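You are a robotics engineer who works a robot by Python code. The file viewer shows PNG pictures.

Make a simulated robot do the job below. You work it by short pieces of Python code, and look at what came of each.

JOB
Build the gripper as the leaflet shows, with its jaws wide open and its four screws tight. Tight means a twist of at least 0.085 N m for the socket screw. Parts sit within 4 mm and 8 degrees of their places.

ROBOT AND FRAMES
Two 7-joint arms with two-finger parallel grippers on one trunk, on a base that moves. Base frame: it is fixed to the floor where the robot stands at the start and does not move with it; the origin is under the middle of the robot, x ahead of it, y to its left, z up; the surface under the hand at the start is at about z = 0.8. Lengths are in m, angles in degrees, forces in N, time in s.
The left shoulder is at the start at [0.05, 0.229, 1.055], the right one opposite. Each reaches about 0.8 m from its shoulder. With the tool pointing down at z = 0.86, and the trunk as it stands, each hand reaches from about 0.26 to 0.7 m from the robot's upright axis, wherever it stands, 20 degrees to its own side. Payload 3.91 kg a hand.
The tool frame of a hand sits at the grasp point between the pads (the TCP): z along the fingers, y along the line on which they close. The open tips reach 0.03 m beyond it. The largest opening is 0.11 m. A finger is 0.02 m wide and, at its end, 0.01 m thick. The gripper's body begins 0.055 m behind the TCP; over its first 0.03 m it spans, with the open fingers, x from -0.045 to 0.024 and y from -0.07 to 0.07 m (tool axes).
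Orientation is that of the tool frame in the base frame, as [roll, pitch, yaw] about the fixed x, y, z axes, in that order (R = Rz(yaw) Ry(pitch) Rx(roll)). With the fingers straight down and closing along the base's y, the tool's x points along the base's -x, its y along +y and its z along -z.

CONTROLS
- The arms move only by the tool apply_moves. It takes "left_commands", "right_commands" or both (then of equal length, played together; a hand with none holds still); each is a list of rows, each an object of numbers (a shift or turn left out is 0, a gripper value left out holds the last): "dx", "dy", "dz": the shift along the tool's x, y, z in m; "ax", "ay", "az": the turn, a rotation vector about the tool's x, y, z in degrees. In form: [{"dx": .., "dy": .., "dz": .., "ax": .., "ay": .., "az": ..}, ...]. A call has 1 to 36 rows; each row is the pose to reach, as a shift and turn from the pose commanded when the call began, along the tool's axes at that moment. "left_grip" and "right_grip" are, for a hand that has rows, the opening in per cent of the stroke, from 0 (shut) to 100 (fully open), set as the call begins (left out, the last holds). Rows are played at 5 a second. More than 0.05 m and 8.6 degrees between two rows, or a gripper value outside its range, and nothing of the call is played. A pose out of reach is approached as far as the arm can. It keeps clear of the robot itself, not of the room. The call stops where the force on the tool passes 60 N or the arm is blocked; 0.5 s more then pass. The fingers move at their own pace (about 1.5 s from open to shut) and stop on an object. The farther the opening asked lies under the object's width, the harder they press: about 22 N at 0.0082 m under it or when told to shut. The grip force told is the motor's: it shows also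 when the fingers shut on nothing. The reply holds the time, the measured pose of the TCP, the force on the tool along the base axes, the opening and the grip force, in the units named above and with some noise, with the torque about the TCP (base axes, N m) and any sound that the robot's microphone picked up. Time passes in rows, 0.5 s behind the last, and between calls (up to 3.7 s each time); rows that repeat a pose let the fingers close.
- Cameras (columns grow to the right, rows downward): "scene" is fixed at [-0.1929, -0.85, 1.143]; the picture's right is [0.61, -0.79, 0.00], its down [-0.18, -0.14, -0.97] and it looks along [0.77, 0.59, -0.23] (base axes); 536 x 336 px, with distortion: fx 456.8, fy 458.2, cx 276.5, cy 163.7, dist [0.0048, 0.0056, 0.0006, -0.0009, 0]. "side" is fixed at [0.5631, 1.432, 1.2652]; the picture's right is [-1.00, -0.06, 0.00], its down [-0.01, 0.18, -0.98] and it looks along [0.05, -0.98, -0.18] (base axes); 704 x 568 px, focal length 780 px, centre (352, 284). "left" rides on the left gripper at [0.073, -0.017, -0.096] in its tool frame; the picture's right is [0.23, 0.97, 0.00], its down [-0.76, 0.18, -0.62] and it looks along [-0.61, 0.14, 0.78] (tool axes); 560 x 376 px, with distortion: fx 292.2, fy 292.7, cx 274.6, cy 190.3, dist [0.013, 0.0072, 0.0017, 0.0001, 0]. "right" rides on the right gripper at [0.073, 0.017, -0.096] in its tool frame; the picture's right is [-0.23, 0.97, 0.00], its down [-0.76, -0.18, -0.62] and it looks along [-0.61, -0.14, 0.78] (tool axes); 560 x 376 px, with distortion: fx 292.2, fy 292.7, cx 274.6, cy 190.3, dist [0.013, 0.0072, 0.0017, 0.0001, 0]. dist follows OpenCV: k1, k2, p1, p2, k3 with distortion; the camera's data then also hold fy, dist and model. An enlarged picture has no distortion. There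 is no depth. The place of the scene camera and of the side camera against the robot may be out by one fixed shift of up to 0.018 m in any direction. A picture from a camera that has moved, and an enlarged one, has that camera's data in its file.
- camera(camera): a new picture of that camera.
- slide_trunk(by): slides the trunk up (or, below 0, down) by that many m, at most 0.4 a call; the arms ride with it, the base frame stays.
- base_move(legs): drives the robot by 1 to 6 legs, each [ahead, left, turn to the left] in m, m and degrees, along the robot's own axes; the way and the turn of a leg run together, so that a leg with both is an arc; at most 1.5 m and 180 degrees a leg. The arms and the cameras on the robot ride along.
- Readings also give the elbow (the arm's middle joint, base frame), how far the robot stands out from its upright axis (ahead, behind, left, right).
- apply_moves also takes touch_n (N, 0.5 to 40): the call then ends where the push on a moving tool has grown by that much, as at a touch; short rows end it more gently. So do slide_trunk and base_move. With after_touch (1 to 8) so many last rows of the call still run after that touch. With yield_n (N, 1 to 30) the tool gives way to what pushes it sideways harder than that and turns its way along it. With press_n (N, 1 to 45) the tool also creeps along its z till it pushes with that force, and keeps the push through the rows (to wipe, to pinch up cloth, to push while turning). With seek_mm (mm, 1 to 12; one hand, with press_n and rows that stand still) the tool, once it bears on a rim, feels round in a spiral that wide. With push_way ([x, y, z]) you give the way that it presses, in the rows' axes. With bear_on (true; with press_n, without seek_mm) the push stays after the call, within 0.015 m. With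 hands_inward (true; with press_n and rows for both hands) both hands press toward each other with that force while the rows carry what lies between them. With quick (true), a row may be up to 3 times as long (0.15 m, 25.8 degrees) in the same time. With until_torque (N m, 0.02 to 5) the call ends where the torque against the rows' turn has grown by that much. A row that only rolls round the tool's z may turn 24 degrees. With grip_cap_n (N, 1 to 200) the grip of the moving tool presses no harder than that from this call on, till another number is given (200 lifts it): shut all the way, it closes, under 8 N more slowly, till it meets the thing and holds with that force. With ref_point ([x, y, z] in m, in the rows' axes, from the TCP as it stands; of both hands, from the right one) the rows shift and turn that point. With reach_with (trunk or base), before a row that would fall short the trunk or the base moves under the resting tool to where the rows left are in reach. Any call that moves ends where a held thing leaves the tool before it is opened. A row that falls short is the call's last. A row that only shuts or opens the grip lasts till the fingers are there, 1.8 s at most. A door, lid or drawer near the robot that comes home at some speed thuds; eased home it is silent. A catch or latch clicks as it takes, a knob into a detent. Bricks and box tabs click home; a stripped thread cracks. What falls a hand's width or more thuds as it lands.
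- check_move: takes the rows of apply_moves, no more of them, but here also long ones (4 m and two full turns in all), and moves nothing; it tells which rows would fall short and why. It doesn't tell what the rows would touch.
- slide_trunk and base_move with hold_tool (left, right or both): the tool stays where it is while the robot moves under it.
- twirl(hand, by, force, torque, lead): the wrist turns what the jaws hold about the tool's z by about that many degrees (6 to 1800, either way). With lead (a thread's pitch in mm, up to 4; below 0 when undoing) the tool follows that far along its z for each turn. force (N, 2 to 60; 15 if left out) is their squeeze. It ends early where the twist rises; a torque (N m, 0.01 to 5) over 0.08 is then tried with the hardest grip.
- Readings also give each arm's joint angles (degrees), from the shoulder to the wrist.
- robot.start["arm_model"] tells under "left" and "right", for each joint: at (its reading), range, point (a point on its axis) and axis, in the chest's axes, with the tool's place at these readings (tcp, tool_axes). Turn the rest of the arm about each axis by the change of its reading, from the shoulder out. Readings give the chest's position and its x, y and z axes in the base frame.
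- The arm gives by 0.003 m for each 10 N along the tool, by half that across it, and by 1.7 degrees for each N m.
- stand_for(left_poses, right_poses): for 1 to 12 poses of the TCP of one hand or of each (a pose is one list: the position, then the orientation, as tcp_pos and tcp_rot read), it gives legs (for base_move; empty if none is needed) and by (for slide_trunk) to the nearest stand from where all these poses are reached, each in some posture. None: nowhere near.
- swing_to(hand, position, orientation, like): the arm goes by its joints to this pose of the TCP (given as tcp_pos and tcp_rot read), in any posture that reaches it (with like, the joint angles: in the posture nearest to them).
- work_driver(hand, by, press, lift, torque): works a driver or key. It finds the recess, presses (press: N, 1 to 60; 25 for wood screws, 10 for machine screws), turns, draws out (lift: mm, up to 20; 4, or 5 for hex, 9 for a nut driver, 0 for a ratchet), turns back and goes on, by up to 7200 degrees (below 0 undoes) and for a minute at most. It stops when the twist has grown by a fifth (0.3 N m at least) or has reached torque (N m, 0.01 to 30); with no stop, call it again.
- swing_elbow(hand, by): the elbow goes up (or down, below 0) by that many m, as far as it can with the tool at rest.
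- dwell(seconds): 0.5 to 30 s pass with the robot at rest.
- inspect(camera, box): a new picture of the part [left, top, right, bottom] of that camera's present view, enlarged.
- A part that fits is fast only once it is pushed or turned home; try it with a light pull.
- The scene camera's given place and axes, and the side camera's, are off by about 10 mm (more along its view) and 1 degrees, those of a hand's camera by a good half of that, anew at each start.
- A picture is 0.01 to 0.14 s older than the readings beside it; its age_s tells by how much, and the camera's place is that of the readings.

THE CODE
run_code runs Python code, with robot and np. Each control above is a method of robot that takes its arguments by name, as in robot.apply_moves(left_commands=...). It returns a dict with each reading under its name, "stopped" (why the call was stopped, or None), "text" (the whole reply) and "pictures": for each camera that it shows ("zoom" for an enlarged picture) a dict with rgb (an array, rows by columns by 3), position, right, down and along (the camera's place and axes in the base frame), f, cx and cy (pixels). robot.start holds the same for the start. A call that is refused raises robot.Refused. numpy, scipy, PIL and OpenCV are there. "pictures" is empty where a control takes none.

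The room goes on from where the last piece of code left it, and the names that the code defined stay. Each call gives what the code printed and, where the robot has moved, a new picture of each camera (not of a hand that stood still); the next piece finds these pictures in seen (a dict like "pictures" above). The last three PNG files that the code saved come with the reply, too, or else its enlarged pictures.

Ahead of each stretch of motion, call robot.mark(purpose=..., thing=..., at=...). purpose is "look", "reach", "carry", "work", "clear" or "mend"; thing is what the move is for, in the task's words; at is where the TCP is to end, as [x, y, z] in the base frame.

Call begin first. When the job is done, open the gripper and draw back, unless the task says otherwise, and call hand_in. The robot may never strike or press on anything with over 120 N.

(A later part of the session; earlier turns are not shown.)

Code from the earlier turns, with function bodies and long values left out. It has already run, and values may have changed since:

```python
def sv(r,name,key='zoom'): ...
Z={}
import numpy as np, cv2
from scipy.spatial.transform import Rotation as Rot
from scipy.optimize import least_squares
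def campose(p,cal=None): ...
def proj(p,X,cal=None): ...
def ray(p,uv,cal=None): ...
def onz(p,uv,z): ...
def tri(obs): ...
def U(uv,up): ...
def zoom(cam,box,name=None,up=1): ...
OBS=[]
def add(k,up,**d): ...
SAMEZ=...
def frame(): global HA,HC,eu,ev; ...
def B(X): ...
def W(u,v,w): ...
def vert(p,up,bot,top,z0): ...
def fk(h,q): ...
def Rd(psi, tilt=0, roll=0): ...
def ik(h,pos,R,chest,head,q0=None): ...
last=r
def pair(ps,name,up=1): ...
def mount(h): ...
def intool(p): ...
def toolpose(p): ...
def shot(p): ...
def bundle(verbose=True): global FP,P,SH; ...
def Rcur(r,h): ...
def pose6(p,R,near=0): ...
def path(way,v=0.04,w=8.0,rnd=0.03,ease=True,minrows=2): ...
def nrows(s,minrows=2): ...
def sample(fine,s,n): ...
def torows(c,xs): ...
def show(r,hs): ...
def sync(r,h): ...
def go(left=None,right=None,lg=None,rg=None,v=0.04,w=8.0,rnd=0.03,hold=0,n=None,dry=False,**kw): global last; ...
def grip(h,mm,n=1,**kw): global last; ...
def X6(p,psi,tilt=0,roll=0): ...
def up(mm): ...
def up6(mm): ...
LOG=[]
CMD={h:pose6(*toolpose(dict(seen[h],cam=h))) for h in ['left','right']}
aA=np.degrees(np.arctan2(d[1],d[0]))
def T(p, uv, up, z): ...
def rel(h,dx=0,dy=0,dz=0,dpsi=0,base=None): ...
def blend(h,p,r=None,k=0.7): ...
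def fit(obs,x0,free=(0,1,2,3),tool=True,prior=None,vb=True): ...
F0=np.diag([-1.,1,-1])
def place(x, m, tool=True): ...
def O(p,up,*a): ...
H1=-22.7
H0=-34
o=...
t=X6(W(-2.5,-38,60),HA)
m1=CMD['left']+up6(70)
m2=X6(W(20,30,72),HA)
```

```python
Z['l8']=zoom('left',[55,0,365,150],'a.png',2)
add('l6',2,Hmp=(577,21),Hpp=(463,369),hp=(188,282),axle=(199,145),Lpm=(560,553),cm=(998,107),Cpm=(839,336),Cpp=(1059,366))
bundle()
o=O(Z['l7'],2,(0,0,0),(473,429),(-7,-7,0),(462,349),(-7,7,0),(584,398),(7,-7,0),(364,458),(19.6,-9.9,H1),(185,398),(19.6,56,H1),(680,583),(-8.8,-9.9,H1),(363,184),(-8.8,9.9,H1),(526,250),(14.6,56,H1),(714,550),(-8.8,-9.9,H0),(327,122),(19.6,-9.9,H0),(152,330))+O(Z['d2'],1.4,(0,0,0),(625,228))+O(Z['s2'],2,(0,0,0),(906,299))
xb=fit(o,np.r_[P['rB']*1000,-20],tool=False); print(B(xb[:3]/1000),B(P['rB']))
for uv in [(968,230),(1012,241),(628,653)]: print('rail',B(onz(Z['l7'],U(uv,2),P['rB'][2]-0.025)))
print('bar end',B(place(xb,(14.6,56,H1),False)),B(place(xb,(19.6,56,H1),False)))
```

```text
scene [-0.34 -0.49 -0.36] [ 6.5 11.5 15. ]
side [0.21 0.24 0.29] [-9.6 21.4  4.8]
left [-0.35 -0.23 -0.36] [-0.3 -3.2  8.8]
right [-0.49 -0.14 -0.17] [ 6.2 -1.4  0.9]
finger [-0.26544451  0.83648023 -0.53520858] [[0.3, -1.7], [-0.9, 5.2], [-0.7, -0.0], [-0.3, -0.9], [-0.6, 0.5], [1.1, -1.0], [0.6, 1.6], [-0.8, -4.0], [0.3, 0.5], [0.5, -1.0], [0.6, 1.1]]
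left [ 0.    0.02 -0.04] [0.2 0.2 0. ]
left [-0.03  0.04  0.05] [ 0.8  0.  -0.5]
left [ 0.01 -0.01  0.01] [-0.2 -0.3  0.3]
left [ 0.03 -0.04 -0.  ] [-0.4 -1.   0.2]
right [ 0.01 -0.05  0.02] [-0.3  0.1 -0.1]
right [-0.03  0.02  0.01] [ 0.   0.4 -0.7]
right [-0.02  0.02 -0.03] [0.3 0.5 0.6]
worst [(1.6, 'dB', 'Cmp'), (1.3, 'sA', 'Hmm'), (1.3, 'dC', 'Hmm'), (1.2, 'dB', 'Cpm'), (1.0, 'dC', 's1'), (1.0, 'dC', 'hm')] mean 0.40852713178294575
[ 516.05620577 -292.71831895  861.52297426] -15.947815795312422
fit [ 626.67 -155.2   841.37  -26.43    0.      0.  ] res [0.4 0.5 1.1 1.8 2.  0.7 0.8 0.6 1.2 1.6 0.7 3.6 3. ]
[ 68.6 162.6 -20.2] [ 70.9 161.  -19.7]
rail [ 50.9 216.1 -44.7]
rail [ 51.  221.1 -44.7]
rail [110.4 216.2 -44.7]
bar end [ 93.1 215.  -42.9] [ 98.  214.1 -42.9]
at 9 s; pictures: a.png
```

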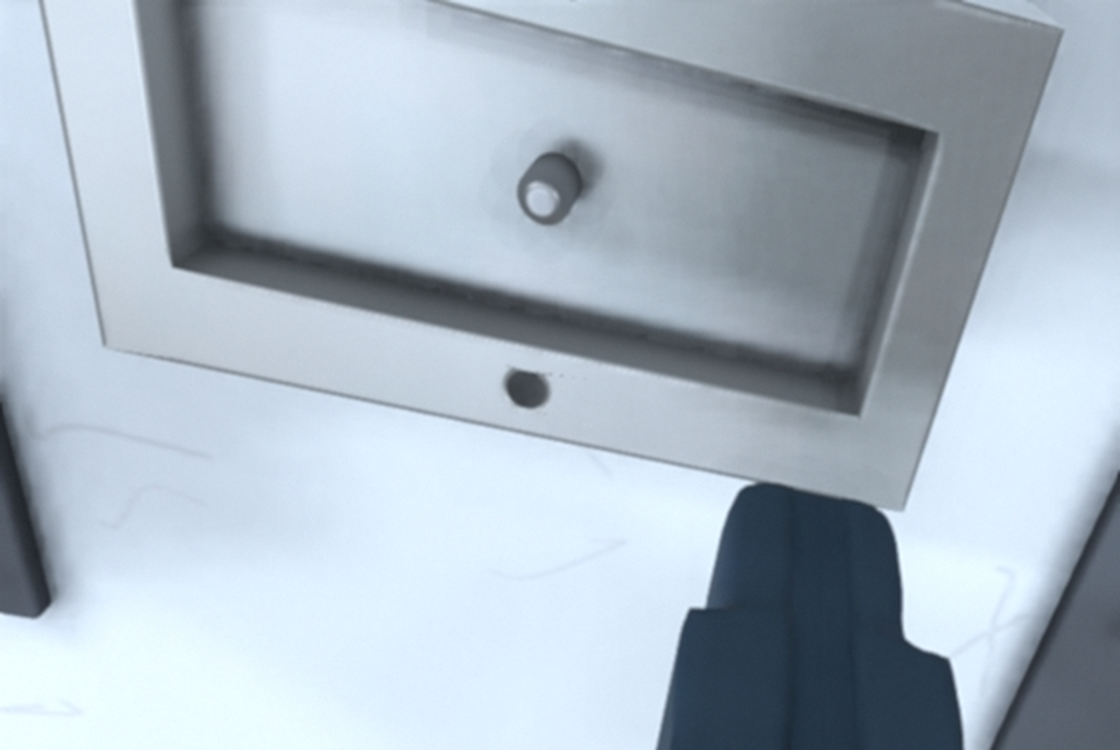

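```python
add('l8',2,Hmp=(1062,31),Hpp=(904,510),Hpm=(105,346),hp=(527,388),axle=(541,199))
KP={'mp':(939,133),'pp':(860,416),'pm':(172,266)}
bundle(False)
for k,uv in KP.items(): print(k,B(onz(Z['l8'],U(uv,2),HC[2])))
t=X6(xb[:3]/1000+up(30+14),xb[3])
robot.mark(purpose='mend',thing='first rack',at=list(t[:3]))
go(left=[t+up6(25),t],lg=34,v=0.035)
Z['l9']=zoom('left',[205,80,365,187],'a.png',2)
```

```text
mp [-19.8  49.1   0. ]
pp [20.7 49.4  0. ]
pm [ 20.7 -51.6   0. ]
t 11.0 stopped: None
  left B [ 69.3 163.4  25.4] ang [-26.4  -0.3   0.1] meas-cmd [0.9 0.5 1.6] F [0.9, -0.9, 0.0] T [0.01, 0.05, -0.01] w 0.034 g 0.1 q [92.6, 30.9, -89.3, 77.8, -88.1, 92.7, -143.8]
  | left joints allow a turn about the tool's z of: [20.0, -310.0]
at 11 s; pictures: scene, left, side, a.png
```

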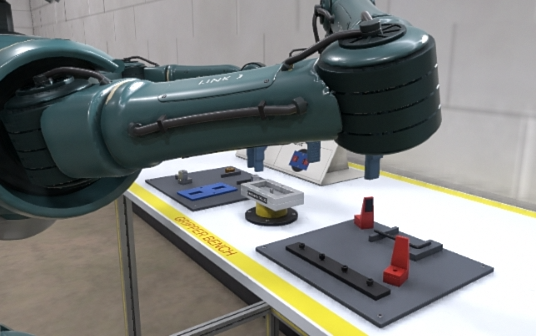

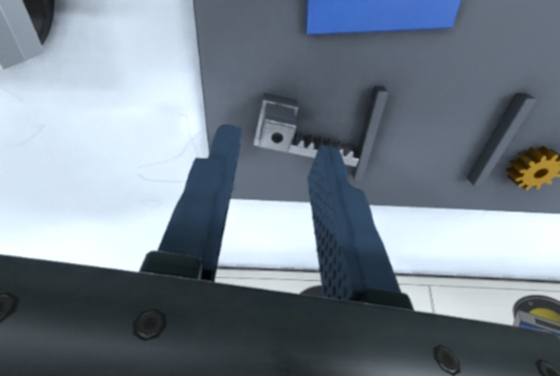

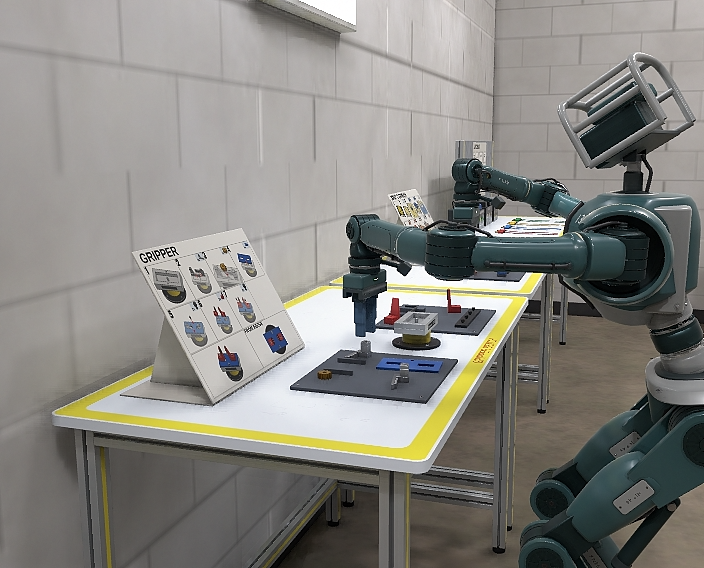

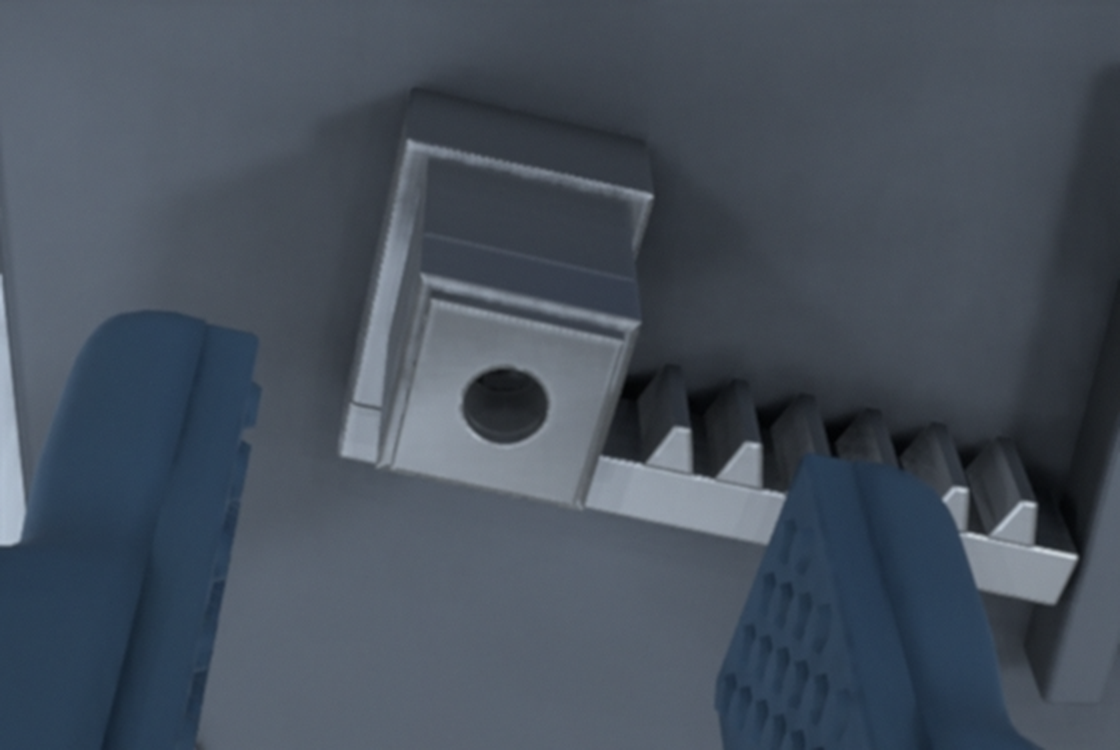

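```python
o=O(Z['l9'],2,(0,0,0),(505,405),(-7,-7,0),(432,299),(-7,7,0),(623,340),(7,7,0),(579,504),(7,-7,0),(391,465),(19.6,-9.9,H1),(339,457),(19.6,56,H1),(1055,604),(-8.8,-9.9,H1),(407,141),(-8.8,9.9,H1),(653,196),(14.6,56,H1),(1077,556))
x=fit(o,(0,0,45,0))
print([(n,(proj(Z[k],P[n])-uv).round(1)) for k,n,uv in OBS if k=='l8'],[(n,B(P[n])) for n in ['Hpm','Hpp','Hmp','Hmm','hp','hm']])
blend('left',Z['l9'],last,0.5)
t=rel('left',x[0],x[1]-0.7,x[2]-10.5,x[3])
robot.mark(purpose='mend',thing='first rack',at=list(t[:3]))
go(left=[t],v=0.015); grip('left',0)
robot.mark(purpose='carry',thing='first rack',at=list(W(0,-40,32)))
go(left=[rel('left',0,-3,-3),rel('left',0,-6,-18)],v=0.006,rnd=0.003)
Z['l10']=zoom('left',[190,60,400,200],'a.png',2)
```

```text
fit [ 0.05  0.21 45.15 -0.13  0.    0.  ] res [0.7 0.4 1.2 3.  1.8 3.2 1.7 1.3 0.2 0.3]
[('Hmp', array([ 5. , -1.3])), ('Hpp', array([ 3.5, -0.2])), ('Hpm', array([ 3.6, -0.7])), ('hp', array([ 3.2, -0.4])), ('axle', array([ 3.8, -0.8]))] [('Hpm', array([ 34.7, -61.9,   0. ])), ('Hpp', array([34.6, 61.8,  0. ])), ('Hmp', array([-34.6,  61.6,  -0. ])), ('Hmm', array([-34.7, -61.5,  -0. ])), ('hp', array([27.4, -0.3,  0. ])), ('hm', array([-27.3,  -0. ,   0. ]))]
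t 12.3 stopped: None
  left B [ 69.2 161.2  -9.9] ang [-26.2  -0.4  -0. ] meas-cmd [-0.1 -1.1  0.4] F [0.5, 0.0, -1.3] T [-0.01, -0.01, -0.01] w 0.034 g 0.0 q [89.3, 30.6, -90.6, 78.0, -90.2, 89.3, -143.4]
  | left joints allow a turn about the tool's z of: [20.0, -310.0]
t 13.1 stopped: None
  left B [ 69.5 161.7  -9.7] ang [-26.5  -0.1  -0.1] meas-cmd [ 0.4 -0.7  0.6] F [0.4, -0.5, -0.3] T [-0.01, -0.01, 0.01] w 0.0159 g 22.1 q [89.3, 30.8, -90.5, 78.2, -90.3, 89.0, -143.8]
  | left joints allow a turn about the tool's z of: [20.0, -310.0]
t 14.8 stopped: None
  left B [ 68.  156.    8.8] ang [-26.5  -0.2  -0.1] meas-cmd [-0.  -0.4  1.1] F [-0.3, 0.2, -1.3] T [-0.03, -0.02, 0.0] w 0.0158 g 22.0 q [90.8, 30.2, -89.7, 78.1, -89.3, 90.9, -143.2]
  | left joints allow a turn about the tool's z of: [20.0, -310.0]
at 15 s; pictures: scene, left, side, a.png
```

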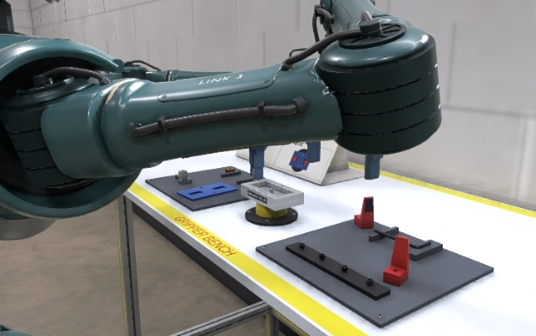

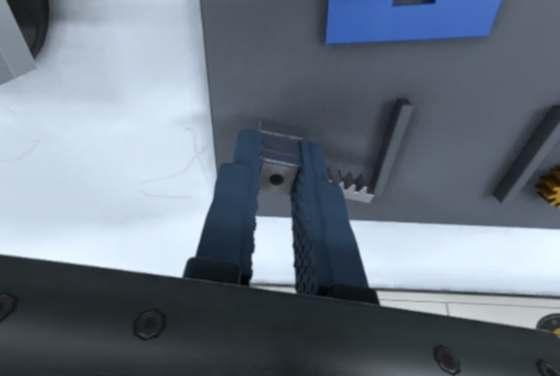

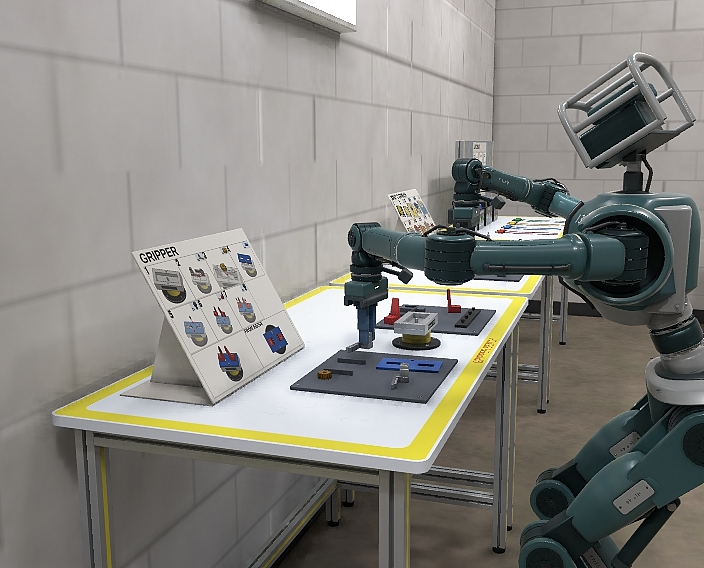

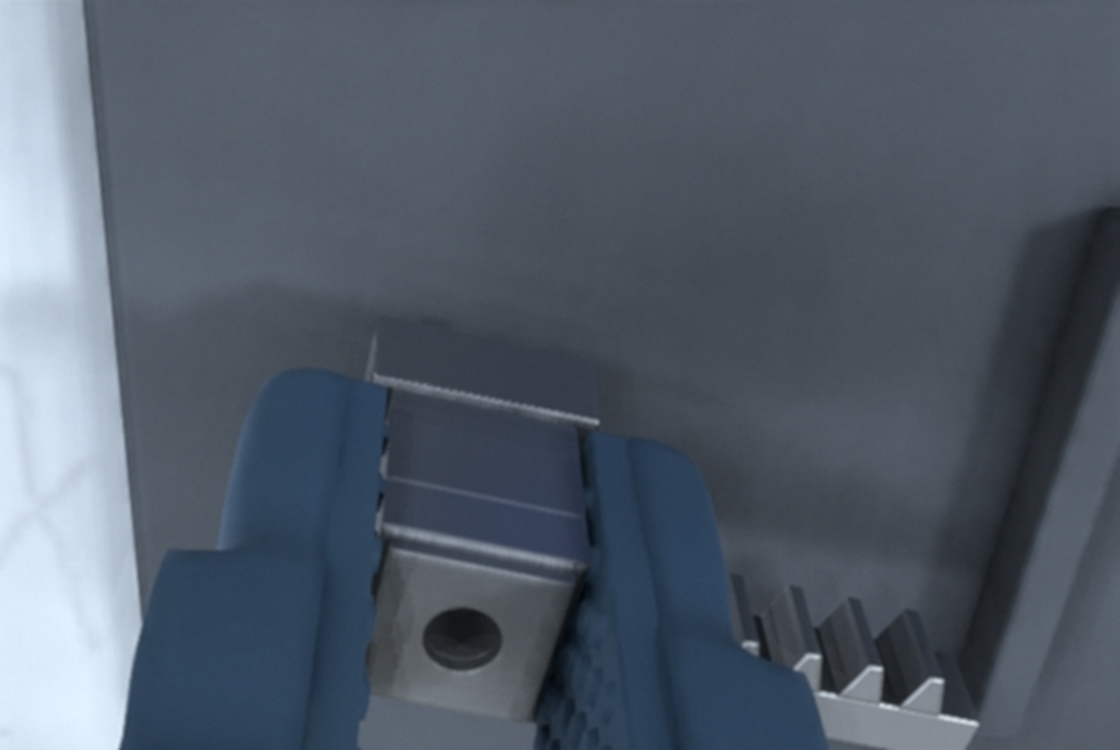

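```python
o=O(Z['l10'],2,(0,0,0),(462,639),(-7,-7,0),(392,548),(-7,7,0),(572,585),(7,7,0),(532,720),(-8.8,-9.9,H1),(373,375),(-8.8,9.9,H1),(599,422),(14.6,56,H1),(977,721))
xr=fit(o,(0,0,11,0)); fit(o,(0,0,11,0),free=range(6))
t=X6(W(-2.5,-38,xr[2]+34+12),HA)
m1=X6(W(62,135,62),-24); m2=X6(W(20,30,66),HA-2)
go(left=[m1,m2,t],rnd=0.04,v=0.025)
Z['l11']=zoom('left',[130,20,480,250],'a.png',2)
```

```text
fit [-0.19  0.06 10.44  0.26  0.    0.  ] res [0.3 0.2 1.4 2.7 0.1 0.6 0.3]
fit [-0.42  0.07 10.75  0.28  0.22  0.29] res [0.2 0.  0.8 3.  0.4 0.4 0.4]
t 17.7 stopped: None
  left B [ -1.5 -39.2  53.3] ang [-16.    0.2  -0.1] meas-cmd [ 0.6 -1.4 -3.1] F [-0.7, 0.2, -1.1] T [0.04, 0.03, 0.05] w 0.0158 g 21.9 q [95.2, 5.9, -87.7, 77.5, -85.7, 93.9, -108.8]
  | left joints allow a turn about the tool's z of: [60.0, -280.0]
at 18 s; pictures: scene, left, side, a.png
```

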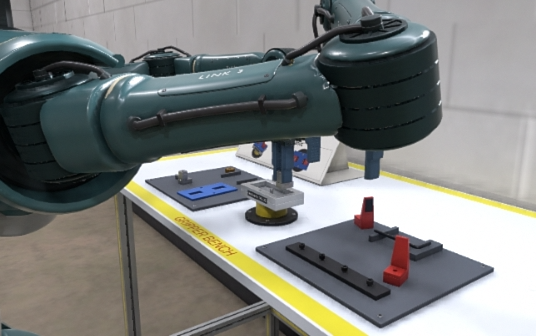

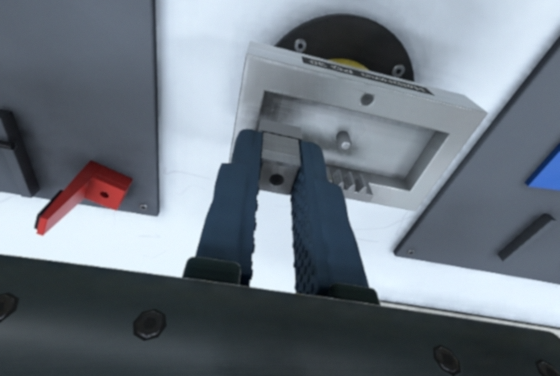

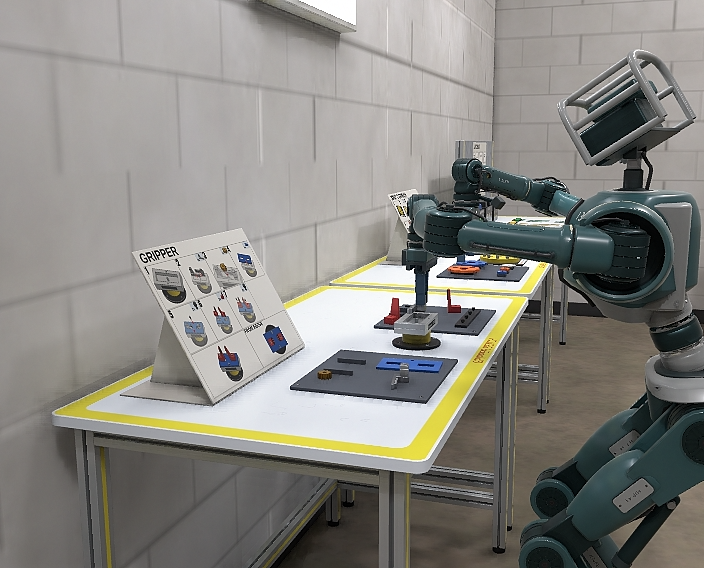

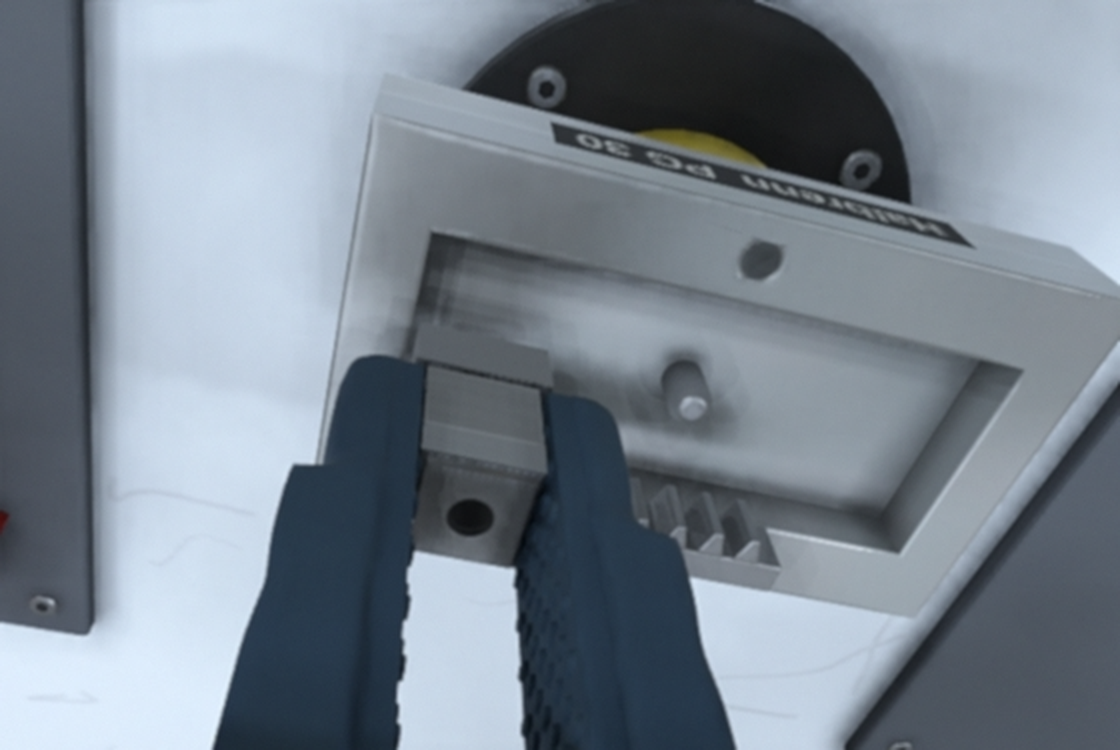

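```python
add('l11',2,Hmm=(374,113),Hpp=(912,616),hm=(761,260),axle=(692,407),Fmm=(546,87),Fmp=(861,169),Rpp=(42,605),Kmm=(431,232),Kmp=(1023,369),Kpp=(901,553))
add('l8',2,Kmp=(939,133),Kpp=(860,416),Kpm=(172,266))
add('sH',2,Kmp=(242,160),Kpp=(449,119),Kpm=(833,269),Kmm=(612,317),Hmp=(120,157),Hmm=(580,357),Hpm=(962,271),Hpp=(484,89),hm=(378,242),hp=(672,182))
add('r4',2,Kmm=(160,375),Kmp=(749,260),Kpp=(703,464),Kpm=(166,561))
SAMEZ[1]+=['Kmm','Kmp','Kpp','Kpm']
bundle()
for n in ['Hmm','Hmp','Hpp','Hpm','Kmm','Kmp','Kpp','Kpm','hm','hp','axle','s1','s4']: print(n,B(P[n]),end='; ')
def hobs(k): return [(Z[kk],B(P[n]),uv) for kk,n,uv in OBS if kk==k and n[0] in 'HKhaF']
xh=fit(hobs('l11'),(0,38,55,0)); fit(hobs('l11'),(0,38,55,0),free=range(6))
o=O(Z['l11'],2,(0,0,0),(470,517),(7,7,0),(513,566),(14.6,56,H1),(780,568),(19.6,56,H1),(771,589),(-8.8,9.9,H1),(553,390)); fit(o,xr,free=(0,1,3))
```

```text
scene [-0.35 -0.51 -0.34] [ 7.2 11.4 14.7]
side [0.21 0.24 0.29] [-9.9 21.6  4.2]
left [-0.44 -0.23 -0.33] [-0.3 -3.5  8.9]
right [-0.48 -0.14 -0.19] [ 6.2 -1.3  1. ]
finger [-0.26410961  0.78786557 -0.54730691] [[-0.1, -1.1], [-1.1, 5.9], [-0.5, -0.2], [-0.3, -1.0], [-0.5, -0.1], [1.3, -1.4], [0.7, 1.4], [-0.7, -4.0], [0.5, 0.8], [0.3, -1.0], [0.4, 1.1]]
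left [ 0.01  0.02 -0.05] [ 0.1  0.2 -0.1]
left [-0.01  0.    0.04] [ 0.8 -0.6 -0.2]
left [-0.03  0.07  0.04] [ 0.7  0.1 -0.2]
left [ 0.01 -0.02  0.  ] [-0.3 -0.3  0.2]
left [ 0.04 -0.04 -0.01] [-0.4 -0.9  0.3]
right [-0.01 -0.06  0.02] [-0.5  0.3  0. ]
right [-0.03  0.02  0.01] [ 0.   0.6 -0.7]
right [-0.03  0.01 -0.04] [0.2 0.8 0.6]
worst [(2.4, 'sH', 'Kmm'), (1.8, 'sH', 'Kmp'), (1.6, 'sH', 'Kpm'), (1.6, 'dB', 'Cmp'), (1.5, 'dC', 'Hmm'), (1.3, 'sA', 'Hmm')] mean 0.45714285714285713
[ 516.34090673 -293.03244101  861.47701204] -15.963828905201922
Hmm [-34.7 -61.6  -0. ]; Hmp [-34.7  61.7  -0. ]; Hpp [34.7 61.8  0. ]; Hpm [ 34.7 -61.9   0. ]; Kmm [-20.1 -50.5   0. ]; Kmp [-20.1  50.3   0. ]; Kpp [20.4 50.5  0. ]; Kpm [ 20.1 -50.5   0.1]; hm [-27.4   0.    0.1]; hp [27.3 -0.2  0.1]; axle [-0.2 -0.2 -0.6]; s1 [ -70.3 -184.9  -38.3]; s4 [ -70.6 -334.1  -38.3]; fit [-1.33 39.77 55.19  0.12  0.    0.  ] res [0.4 1.3 0.2 0.3 0.7 0.6 0.6 0.2 0.5]
fit [-1.370e+00  3.975e+01  5.520e+01  9.000e-02 -3.000e-02  2.800e-01] res [0.2 1.  0.3 0.3 0.1 0.3 0.5 0.2 0.8]
fit [-0.09  0.2  10.44  0.15  0.    0.  ] res [1.  1.6 0.9 1.2 1.3]
at 18 s; pictures: none, as the robot has not moved
```

```python
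blend('left',Z['l11'],last,0.5)
robot.mark(purpose='carry',thing='first rack',at=list(W(0,-40,32)))
r=go(left=[rel('left',0,0.6,8),rel('left',0,0.6,14),rel('left',-1.1,-0.1,20),rel('left',-1.1,-0.1,23.5)],v=0.005,rnd=0.003,touch_n=5)
Z['l12']=zoom('left',[200,60,500,260],'a.png',2)
```

```text
t 19.4 stopped: None
  left B [ -2.7 -39.2  32.2] ang [-16.1   0.2   0. ] meas-cmd [-1.7  0.1  0.3] F [0.4, 0.2, -1.5] T [-0.01, 0.04, 0.02] w 0.0158 g 21.6 q [93.1, 6.4, -89.1, 78.3, -87.4, 91.9, -108.7]
  | left joints allow a turn about the tool's z of: [60.0, -280.0]
at 19 s; pictures: scene, left, side, a.png
```

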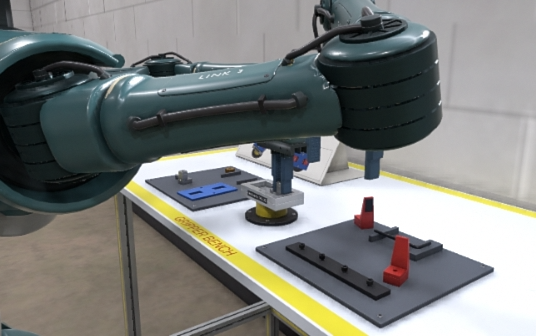

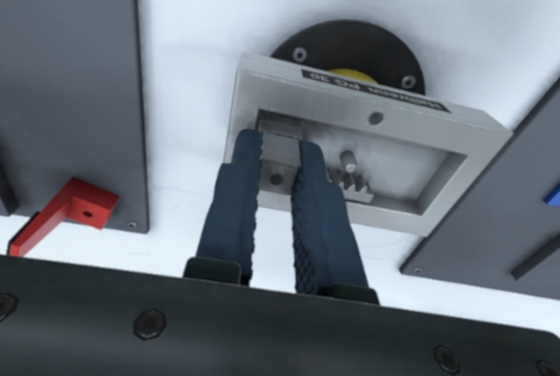

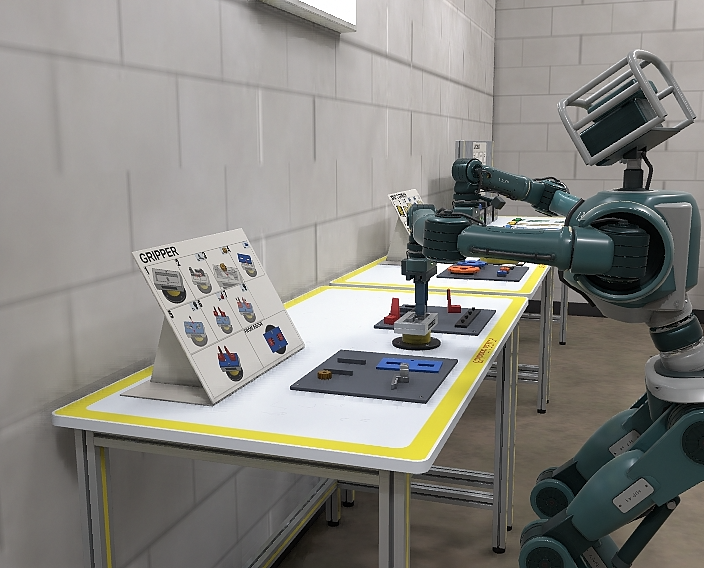

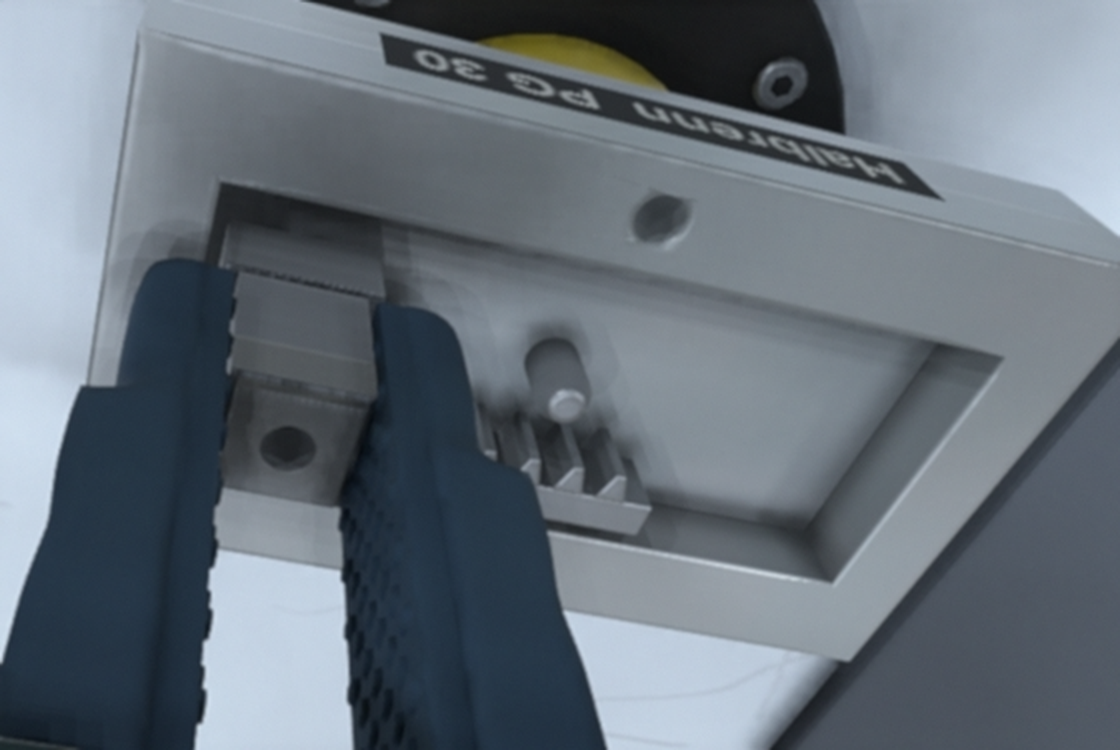

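```python
add('l12',2,Hmm=(140,31),Hpp=(848,661),hm=(661,219),axle=(567,405),Fmp=(781,85),Kmm=(219,182),Kmp=(1004,358),Kpp=(833,583))
xh=fit(hobs('l12'),(0,38,32,0))
o=O(Z['l12'],2,(0,0,0),(287,448),(7,7,0),(337,506),(14.6,56,H1),(651,508),(19.6,56,H1),(636,535),(-8.8,9.9,H1),(385,298)); x=fit(o,xr)
print('floor corner',[B(a) for a in vert(Z['l12'],2,(833,583),(806,530),HC[2])])
```

```text
fit [-1.28 37.98 32.27  0.12  0.    0.  ] res [1.2 1.  0.8 0.4 0.5 0.3 0.1 0.6]
fit [ 0.16  0.14 10.04 -0.18  0.    0.  ] res [1.3 1.6 0.1 0.6 0.9]
floor corner [array([21.1, 51.4,  0. ]), array([ 20.9,  51.6, -11.9])]
at 19 s; pictures: none, as the robot has not moved
```

```python
r=go(left=[rel('left',-1.5,-2.2,0.1)],n=3,touch_n=5)
Z['l13']=zoom('left',[200,60,500,260],'a.png',2)
```

```text
t 20.2 stopped: None
  left B [ -0.8 -39.5  32.5] ang [-16.    0.2  -0. ] meas-cmd [-0.8  1.8  0.7] F [-1.0, -0.7, -1.0] T [-0.02, 0.01, -0.05] w 0.0158 g 21.8 q [93.1, 6.0, -89.1, 77.6, -87.4, 91.9, -108.9]
  | left joints allow a turn about the tool's z of: [60.0, -280.0]
at 20 s; pictures: scene, side, a.png
```

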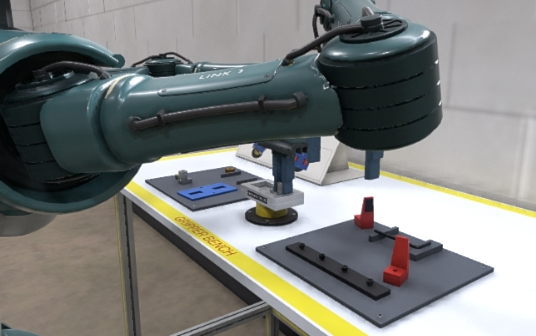

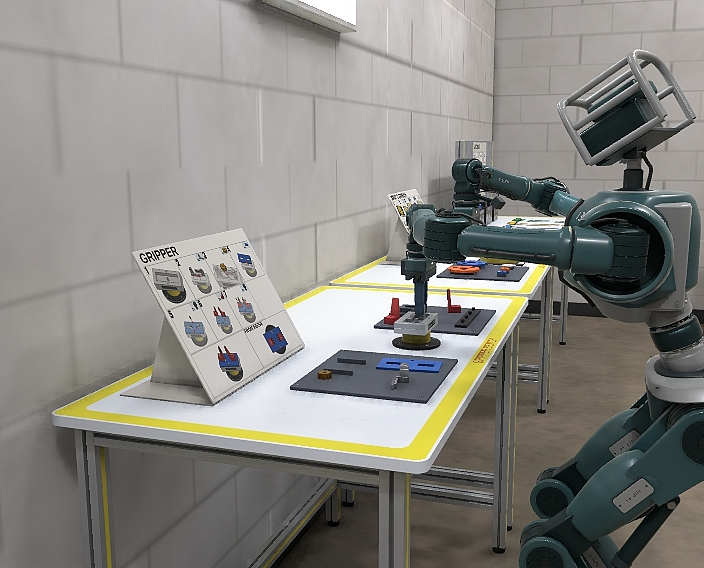

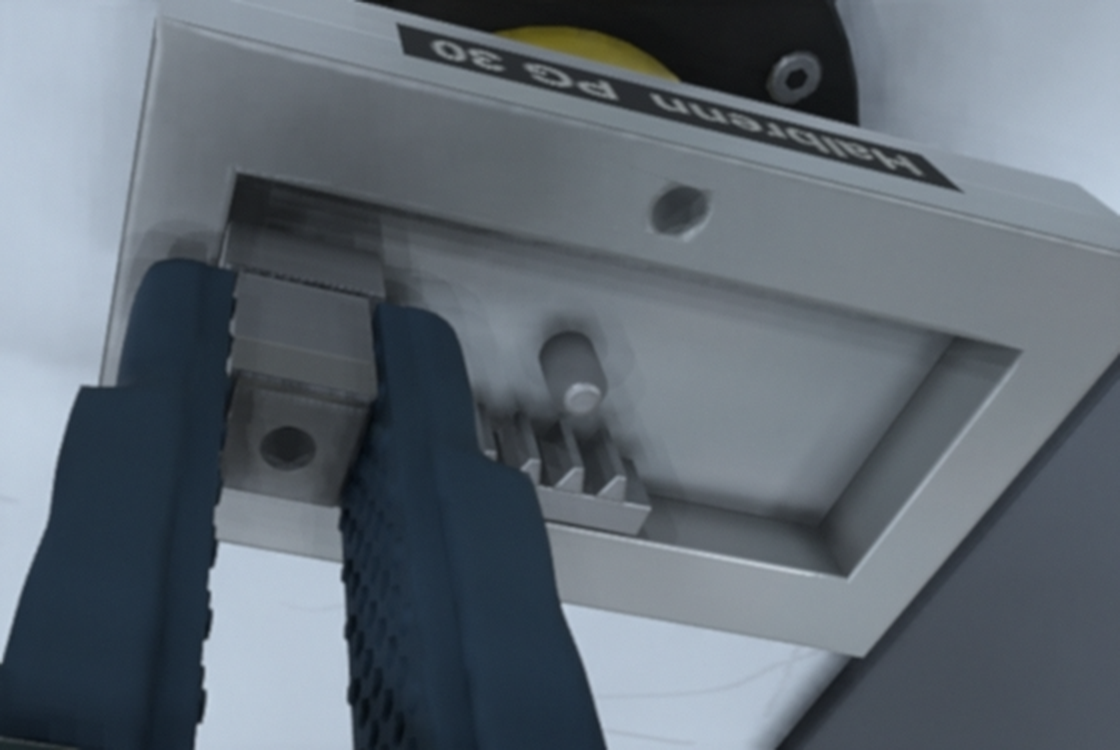

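```python
add('l13',2,Hmm=(157,20),Hpp=(862,657),hm=(680,211),axle=(582,398),Fmp=(795,78),Kmm=(236,173),Kmp=(1022,350),Kpp=(848,578))
xh=fit(hobs('l13'),(0,38,32,0))
print('post u,v',-(0.0-xh[0]),0.12-xh[1])
if abs(xh[0])<0.8 and abs(xh[1]-40.2)<0.8:
    robot.mark(purpose='clear',thing='first rack',at=list(W(0,-40,70)))
    grip('left',34)
    t=X6(P['rA']+up(30+14),aA-90)
    robot.mark(purpose='reach',thing='second rack',at=list(t[:3]))
    go(left=[CMD['left']+up6(45),t+up6(35),t],rnd=0.03,v=0.04)
    Z['l14']=zoom('left',[205,80,365,187],'a.png',2)
```

```text
fit [ 0.17 39.58 32.33  0.12  0.    0.  ] res [1.2 1.2 0.9 0.3 0.4 0.4 0.3 0.4]
post u,v 0.16504650121934422 -39.45570853998623
t 21.0 stopped: None
  left B [ -0.1 -40.1  33.4] ang [-16.    0.2  -0. ] meas-cmd [-0.3  1.   1.6] F [-0.1, -0.2, 0.2] T [-0.03, -0.01, 0.0] w 0.0337 g 0.0 q [93.1, 5.9, -89.1, 77.6, -87.4, 91.9, -108.8]
  | left joints allow a turn about the tool's z of: [60.0, -280.0]
t 24.1 stopped: None
  left B [-54.5 308.9  26.8] ang [-5.1 -0.2 -0.2] meas-cmd [0.5 3.3 2.6] F [0.4, 0.3, -0.5] T [0.02, -0.05, -0.03] w 0.0337 g 0.2 q [88.6, 66.3, -85.3, 110.0, -89.1, 93.4, -126.1]
  | left joints allow a turn about the tool's z of: [40.0, -290.0]
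at 24 s; pictures: scene, left, side, a.png
```

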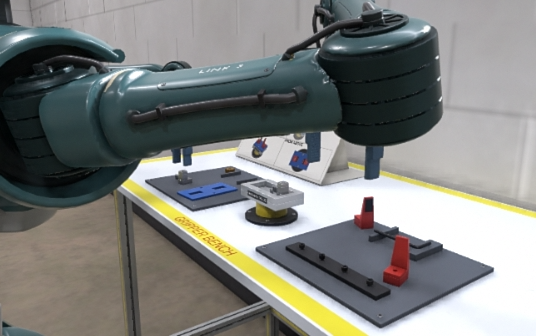

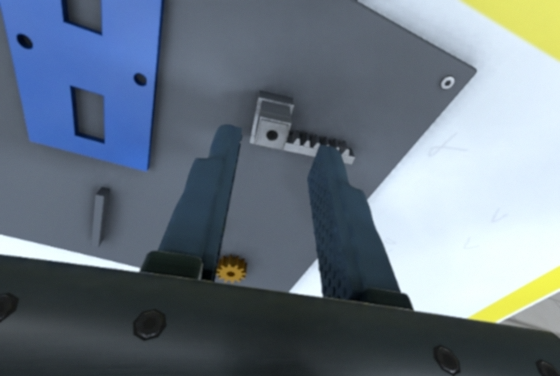

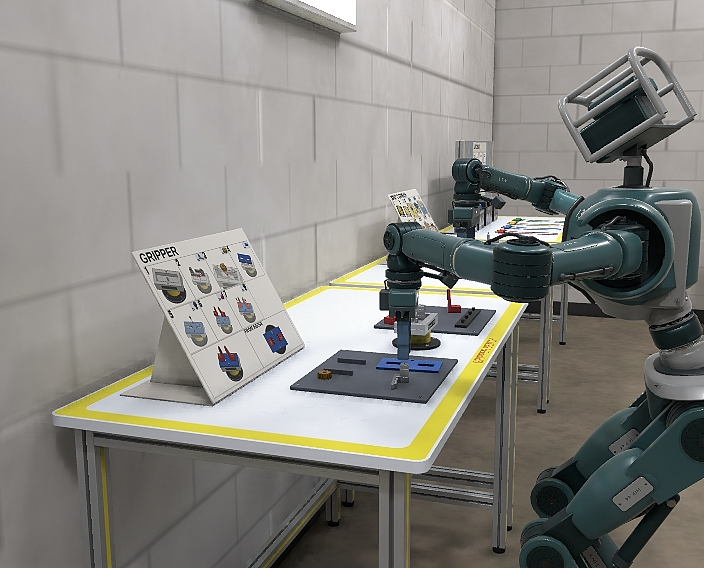

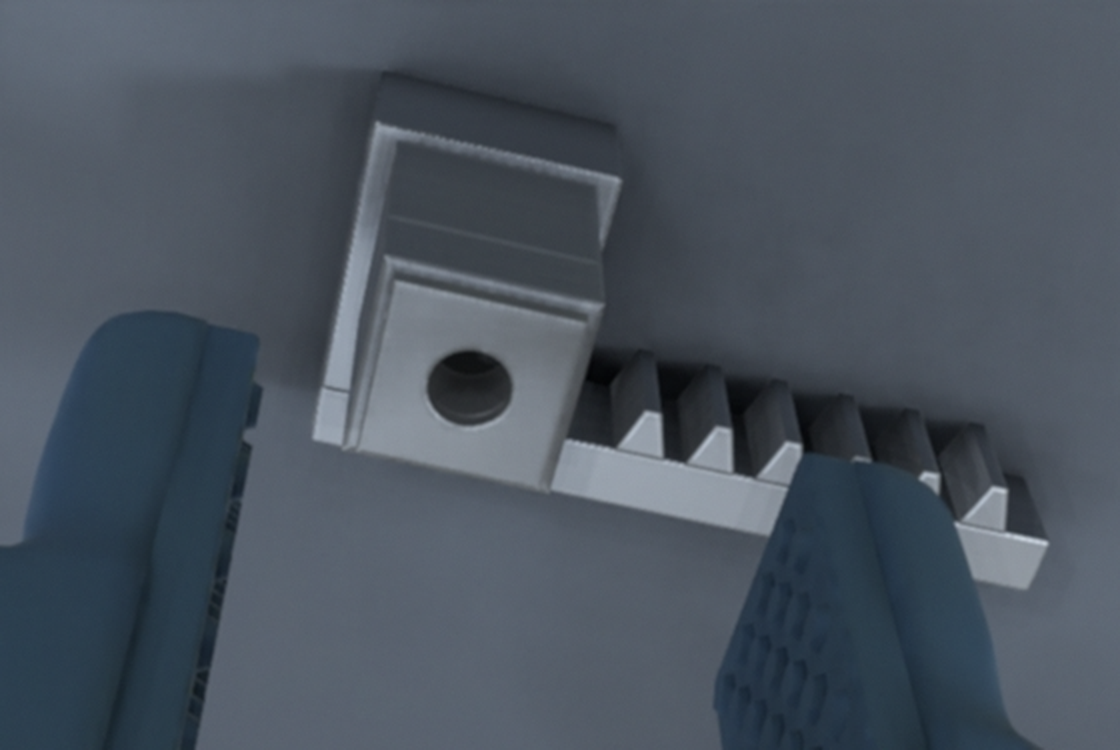

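```python
o=O(Z['l14'],2,(0,0,0),(470,388),(-7,-7,0),(396,279),(-7,7,0),(587,323),(7,7,0),(548,490),(7,-7,0),(358,449),(19.6,-9.9,H1),(313,439),(19.6,56,H1),(1026,589),(-8.8,-9.9,H1),(376,123),(-8.8,9.9,H1),(621,180),(14.6,56,H1),(1048,543))
x=fit(o,(0,0,45,0))
CMD['left'][:3]+=np.array([-0.5,1.3,1.0])/1000
def seenpose(p,h): return pose6(*toolpose(p),CMD[h][3])
sp=seenpose(Z['l14'],'left'); print('seen-cmd',((sp-CMD['left'])[:3]*1000).round(1))
t=rel('left',x[0],x[1],x[2]-10.5,x[3],base=sp); t[4:]=0
robot.mark(purpose='reach',thing='second rack',at=list(t[:3]))
go(left=[t],v=0.015); grip('left',0)
t=X6(W(1.5,38.5,10.5+34+12),HA+180)
c=CMD['left']
way=[c+up6(22),X6(W(-52,290,55),c[3]+22),X6(W(0,60,72),HA+180-8),t+up6(10),t]
go(left=way,v=0.025,rnd=0.015,dry=True)
```

```text
fit [ 0.3  -2.39 46.16 -0.26  0.    0.  ] res [0.7 0.7 1.5 3.7 1.2 2.3 1.  0.5 0.6 0.7]
seen-cmd [1.9 1.  0.4]
t 25.5 stopped: None
  left B [-53.4 306.1  -9.5] ang [-5.1 -0.2 -0.1] meas-cmd [0.  0.5 0.6] F [0.1, 0.4, -0.3] T [0.02, 0.03, -0.01] w 0.0337 g 0.0 q [84.5, 65.6, -87.0, 109.7, -92.6, 88.9, -125.7]
  | left joints allow a turn about the tool's z of: [40.0, -290.0]
t 26.3 stopped: None
  left B [-53.2 306.3  -9.3] ang [-5.4  0.1  0.2] meas-cmd [0.2 0.7 0.8] F [1.0, -0.1, 0.3] T [0.03, 0.0, 0.01] w 0.0158 g 22.1 q [84.5, 65.6, -87.0, 109.9, -92.9, 88.9, -125.7]
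  | left joints allow a turn about the tool's z of: [40.0, -290.0]
25 rows every row is in reach
at 26 s; pictures: scene, left, side
```

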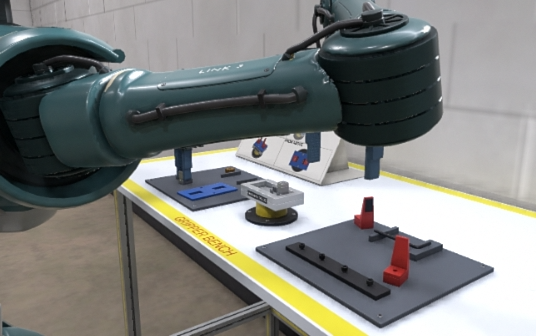

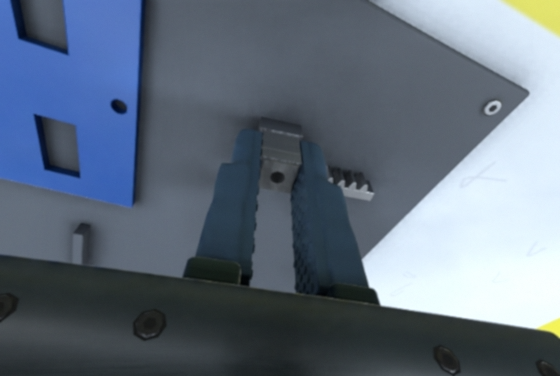

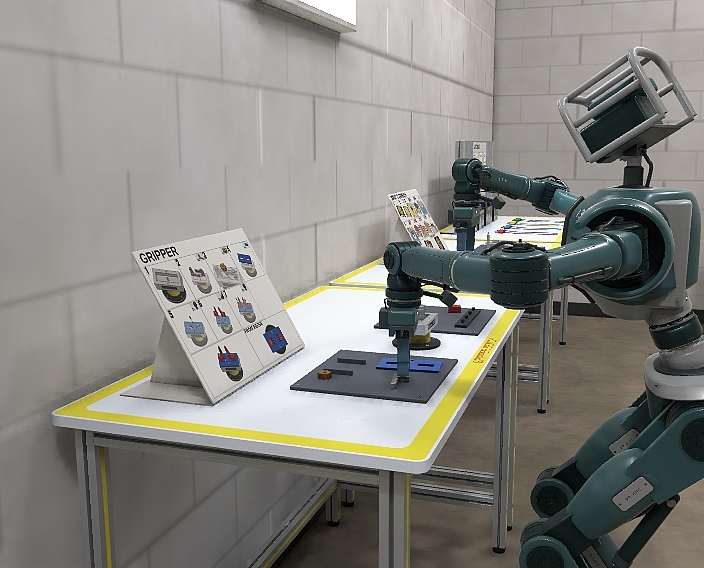

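```python
RAMP=[5,4]
def nrows(s,minrows=2):
    for n in range(minrows,80):
        sp=np.minimum(1,np.minimum((np.arange(n)+1)/RAMP[0],(n-np.arange(n))/RAMP[1]))
        if sp.sum()>=s[-1]: return n
def sample(fine,s,n):
    sp=np.minimum(1,np.minimum((np.arange(n)+1)/RAMP[0],(n-np.arange(n))/RAMP[1])); t=np.cumsum(sp)/sp.sum()*s[-1]
    return np.array([np.interp(t,s,fine[:,k]) for k in range(6)]).T
robot.mark(purpose='carry',thing='second rack',at=list(W(0,40,32)))
go(left=way,v=0.025,rnd=0.015)
Z['l15']=zoom('left',[180,20,500,235],'a.png',2)
print('seen-cmd',((seenpose(Z['l15'],'left')-CMD['left'])[:3]*1000).round(1))
```

```text
t 31.8 stopped: None
  left B [ 0.7 40.2 57.2] ang [ 1.64e+02  0.00e+00 -1.00e-01] meas-cmd [-0.3  1.8  0.7] F [-0.3, -0.3, -1.7] T [0.0, -0.02, 0.02] w 0.0157 g 22.0 q [94.4, 19.5, -87.5, 87.9, -86.1, 94.2, 68.2]
  | left joints allow a turn about the tool's z of: [240.0, -100.0]
seen-cmd [-1.1  0.6 -0.1]
at 32 s; pictures: scene, left, side, a.png
```

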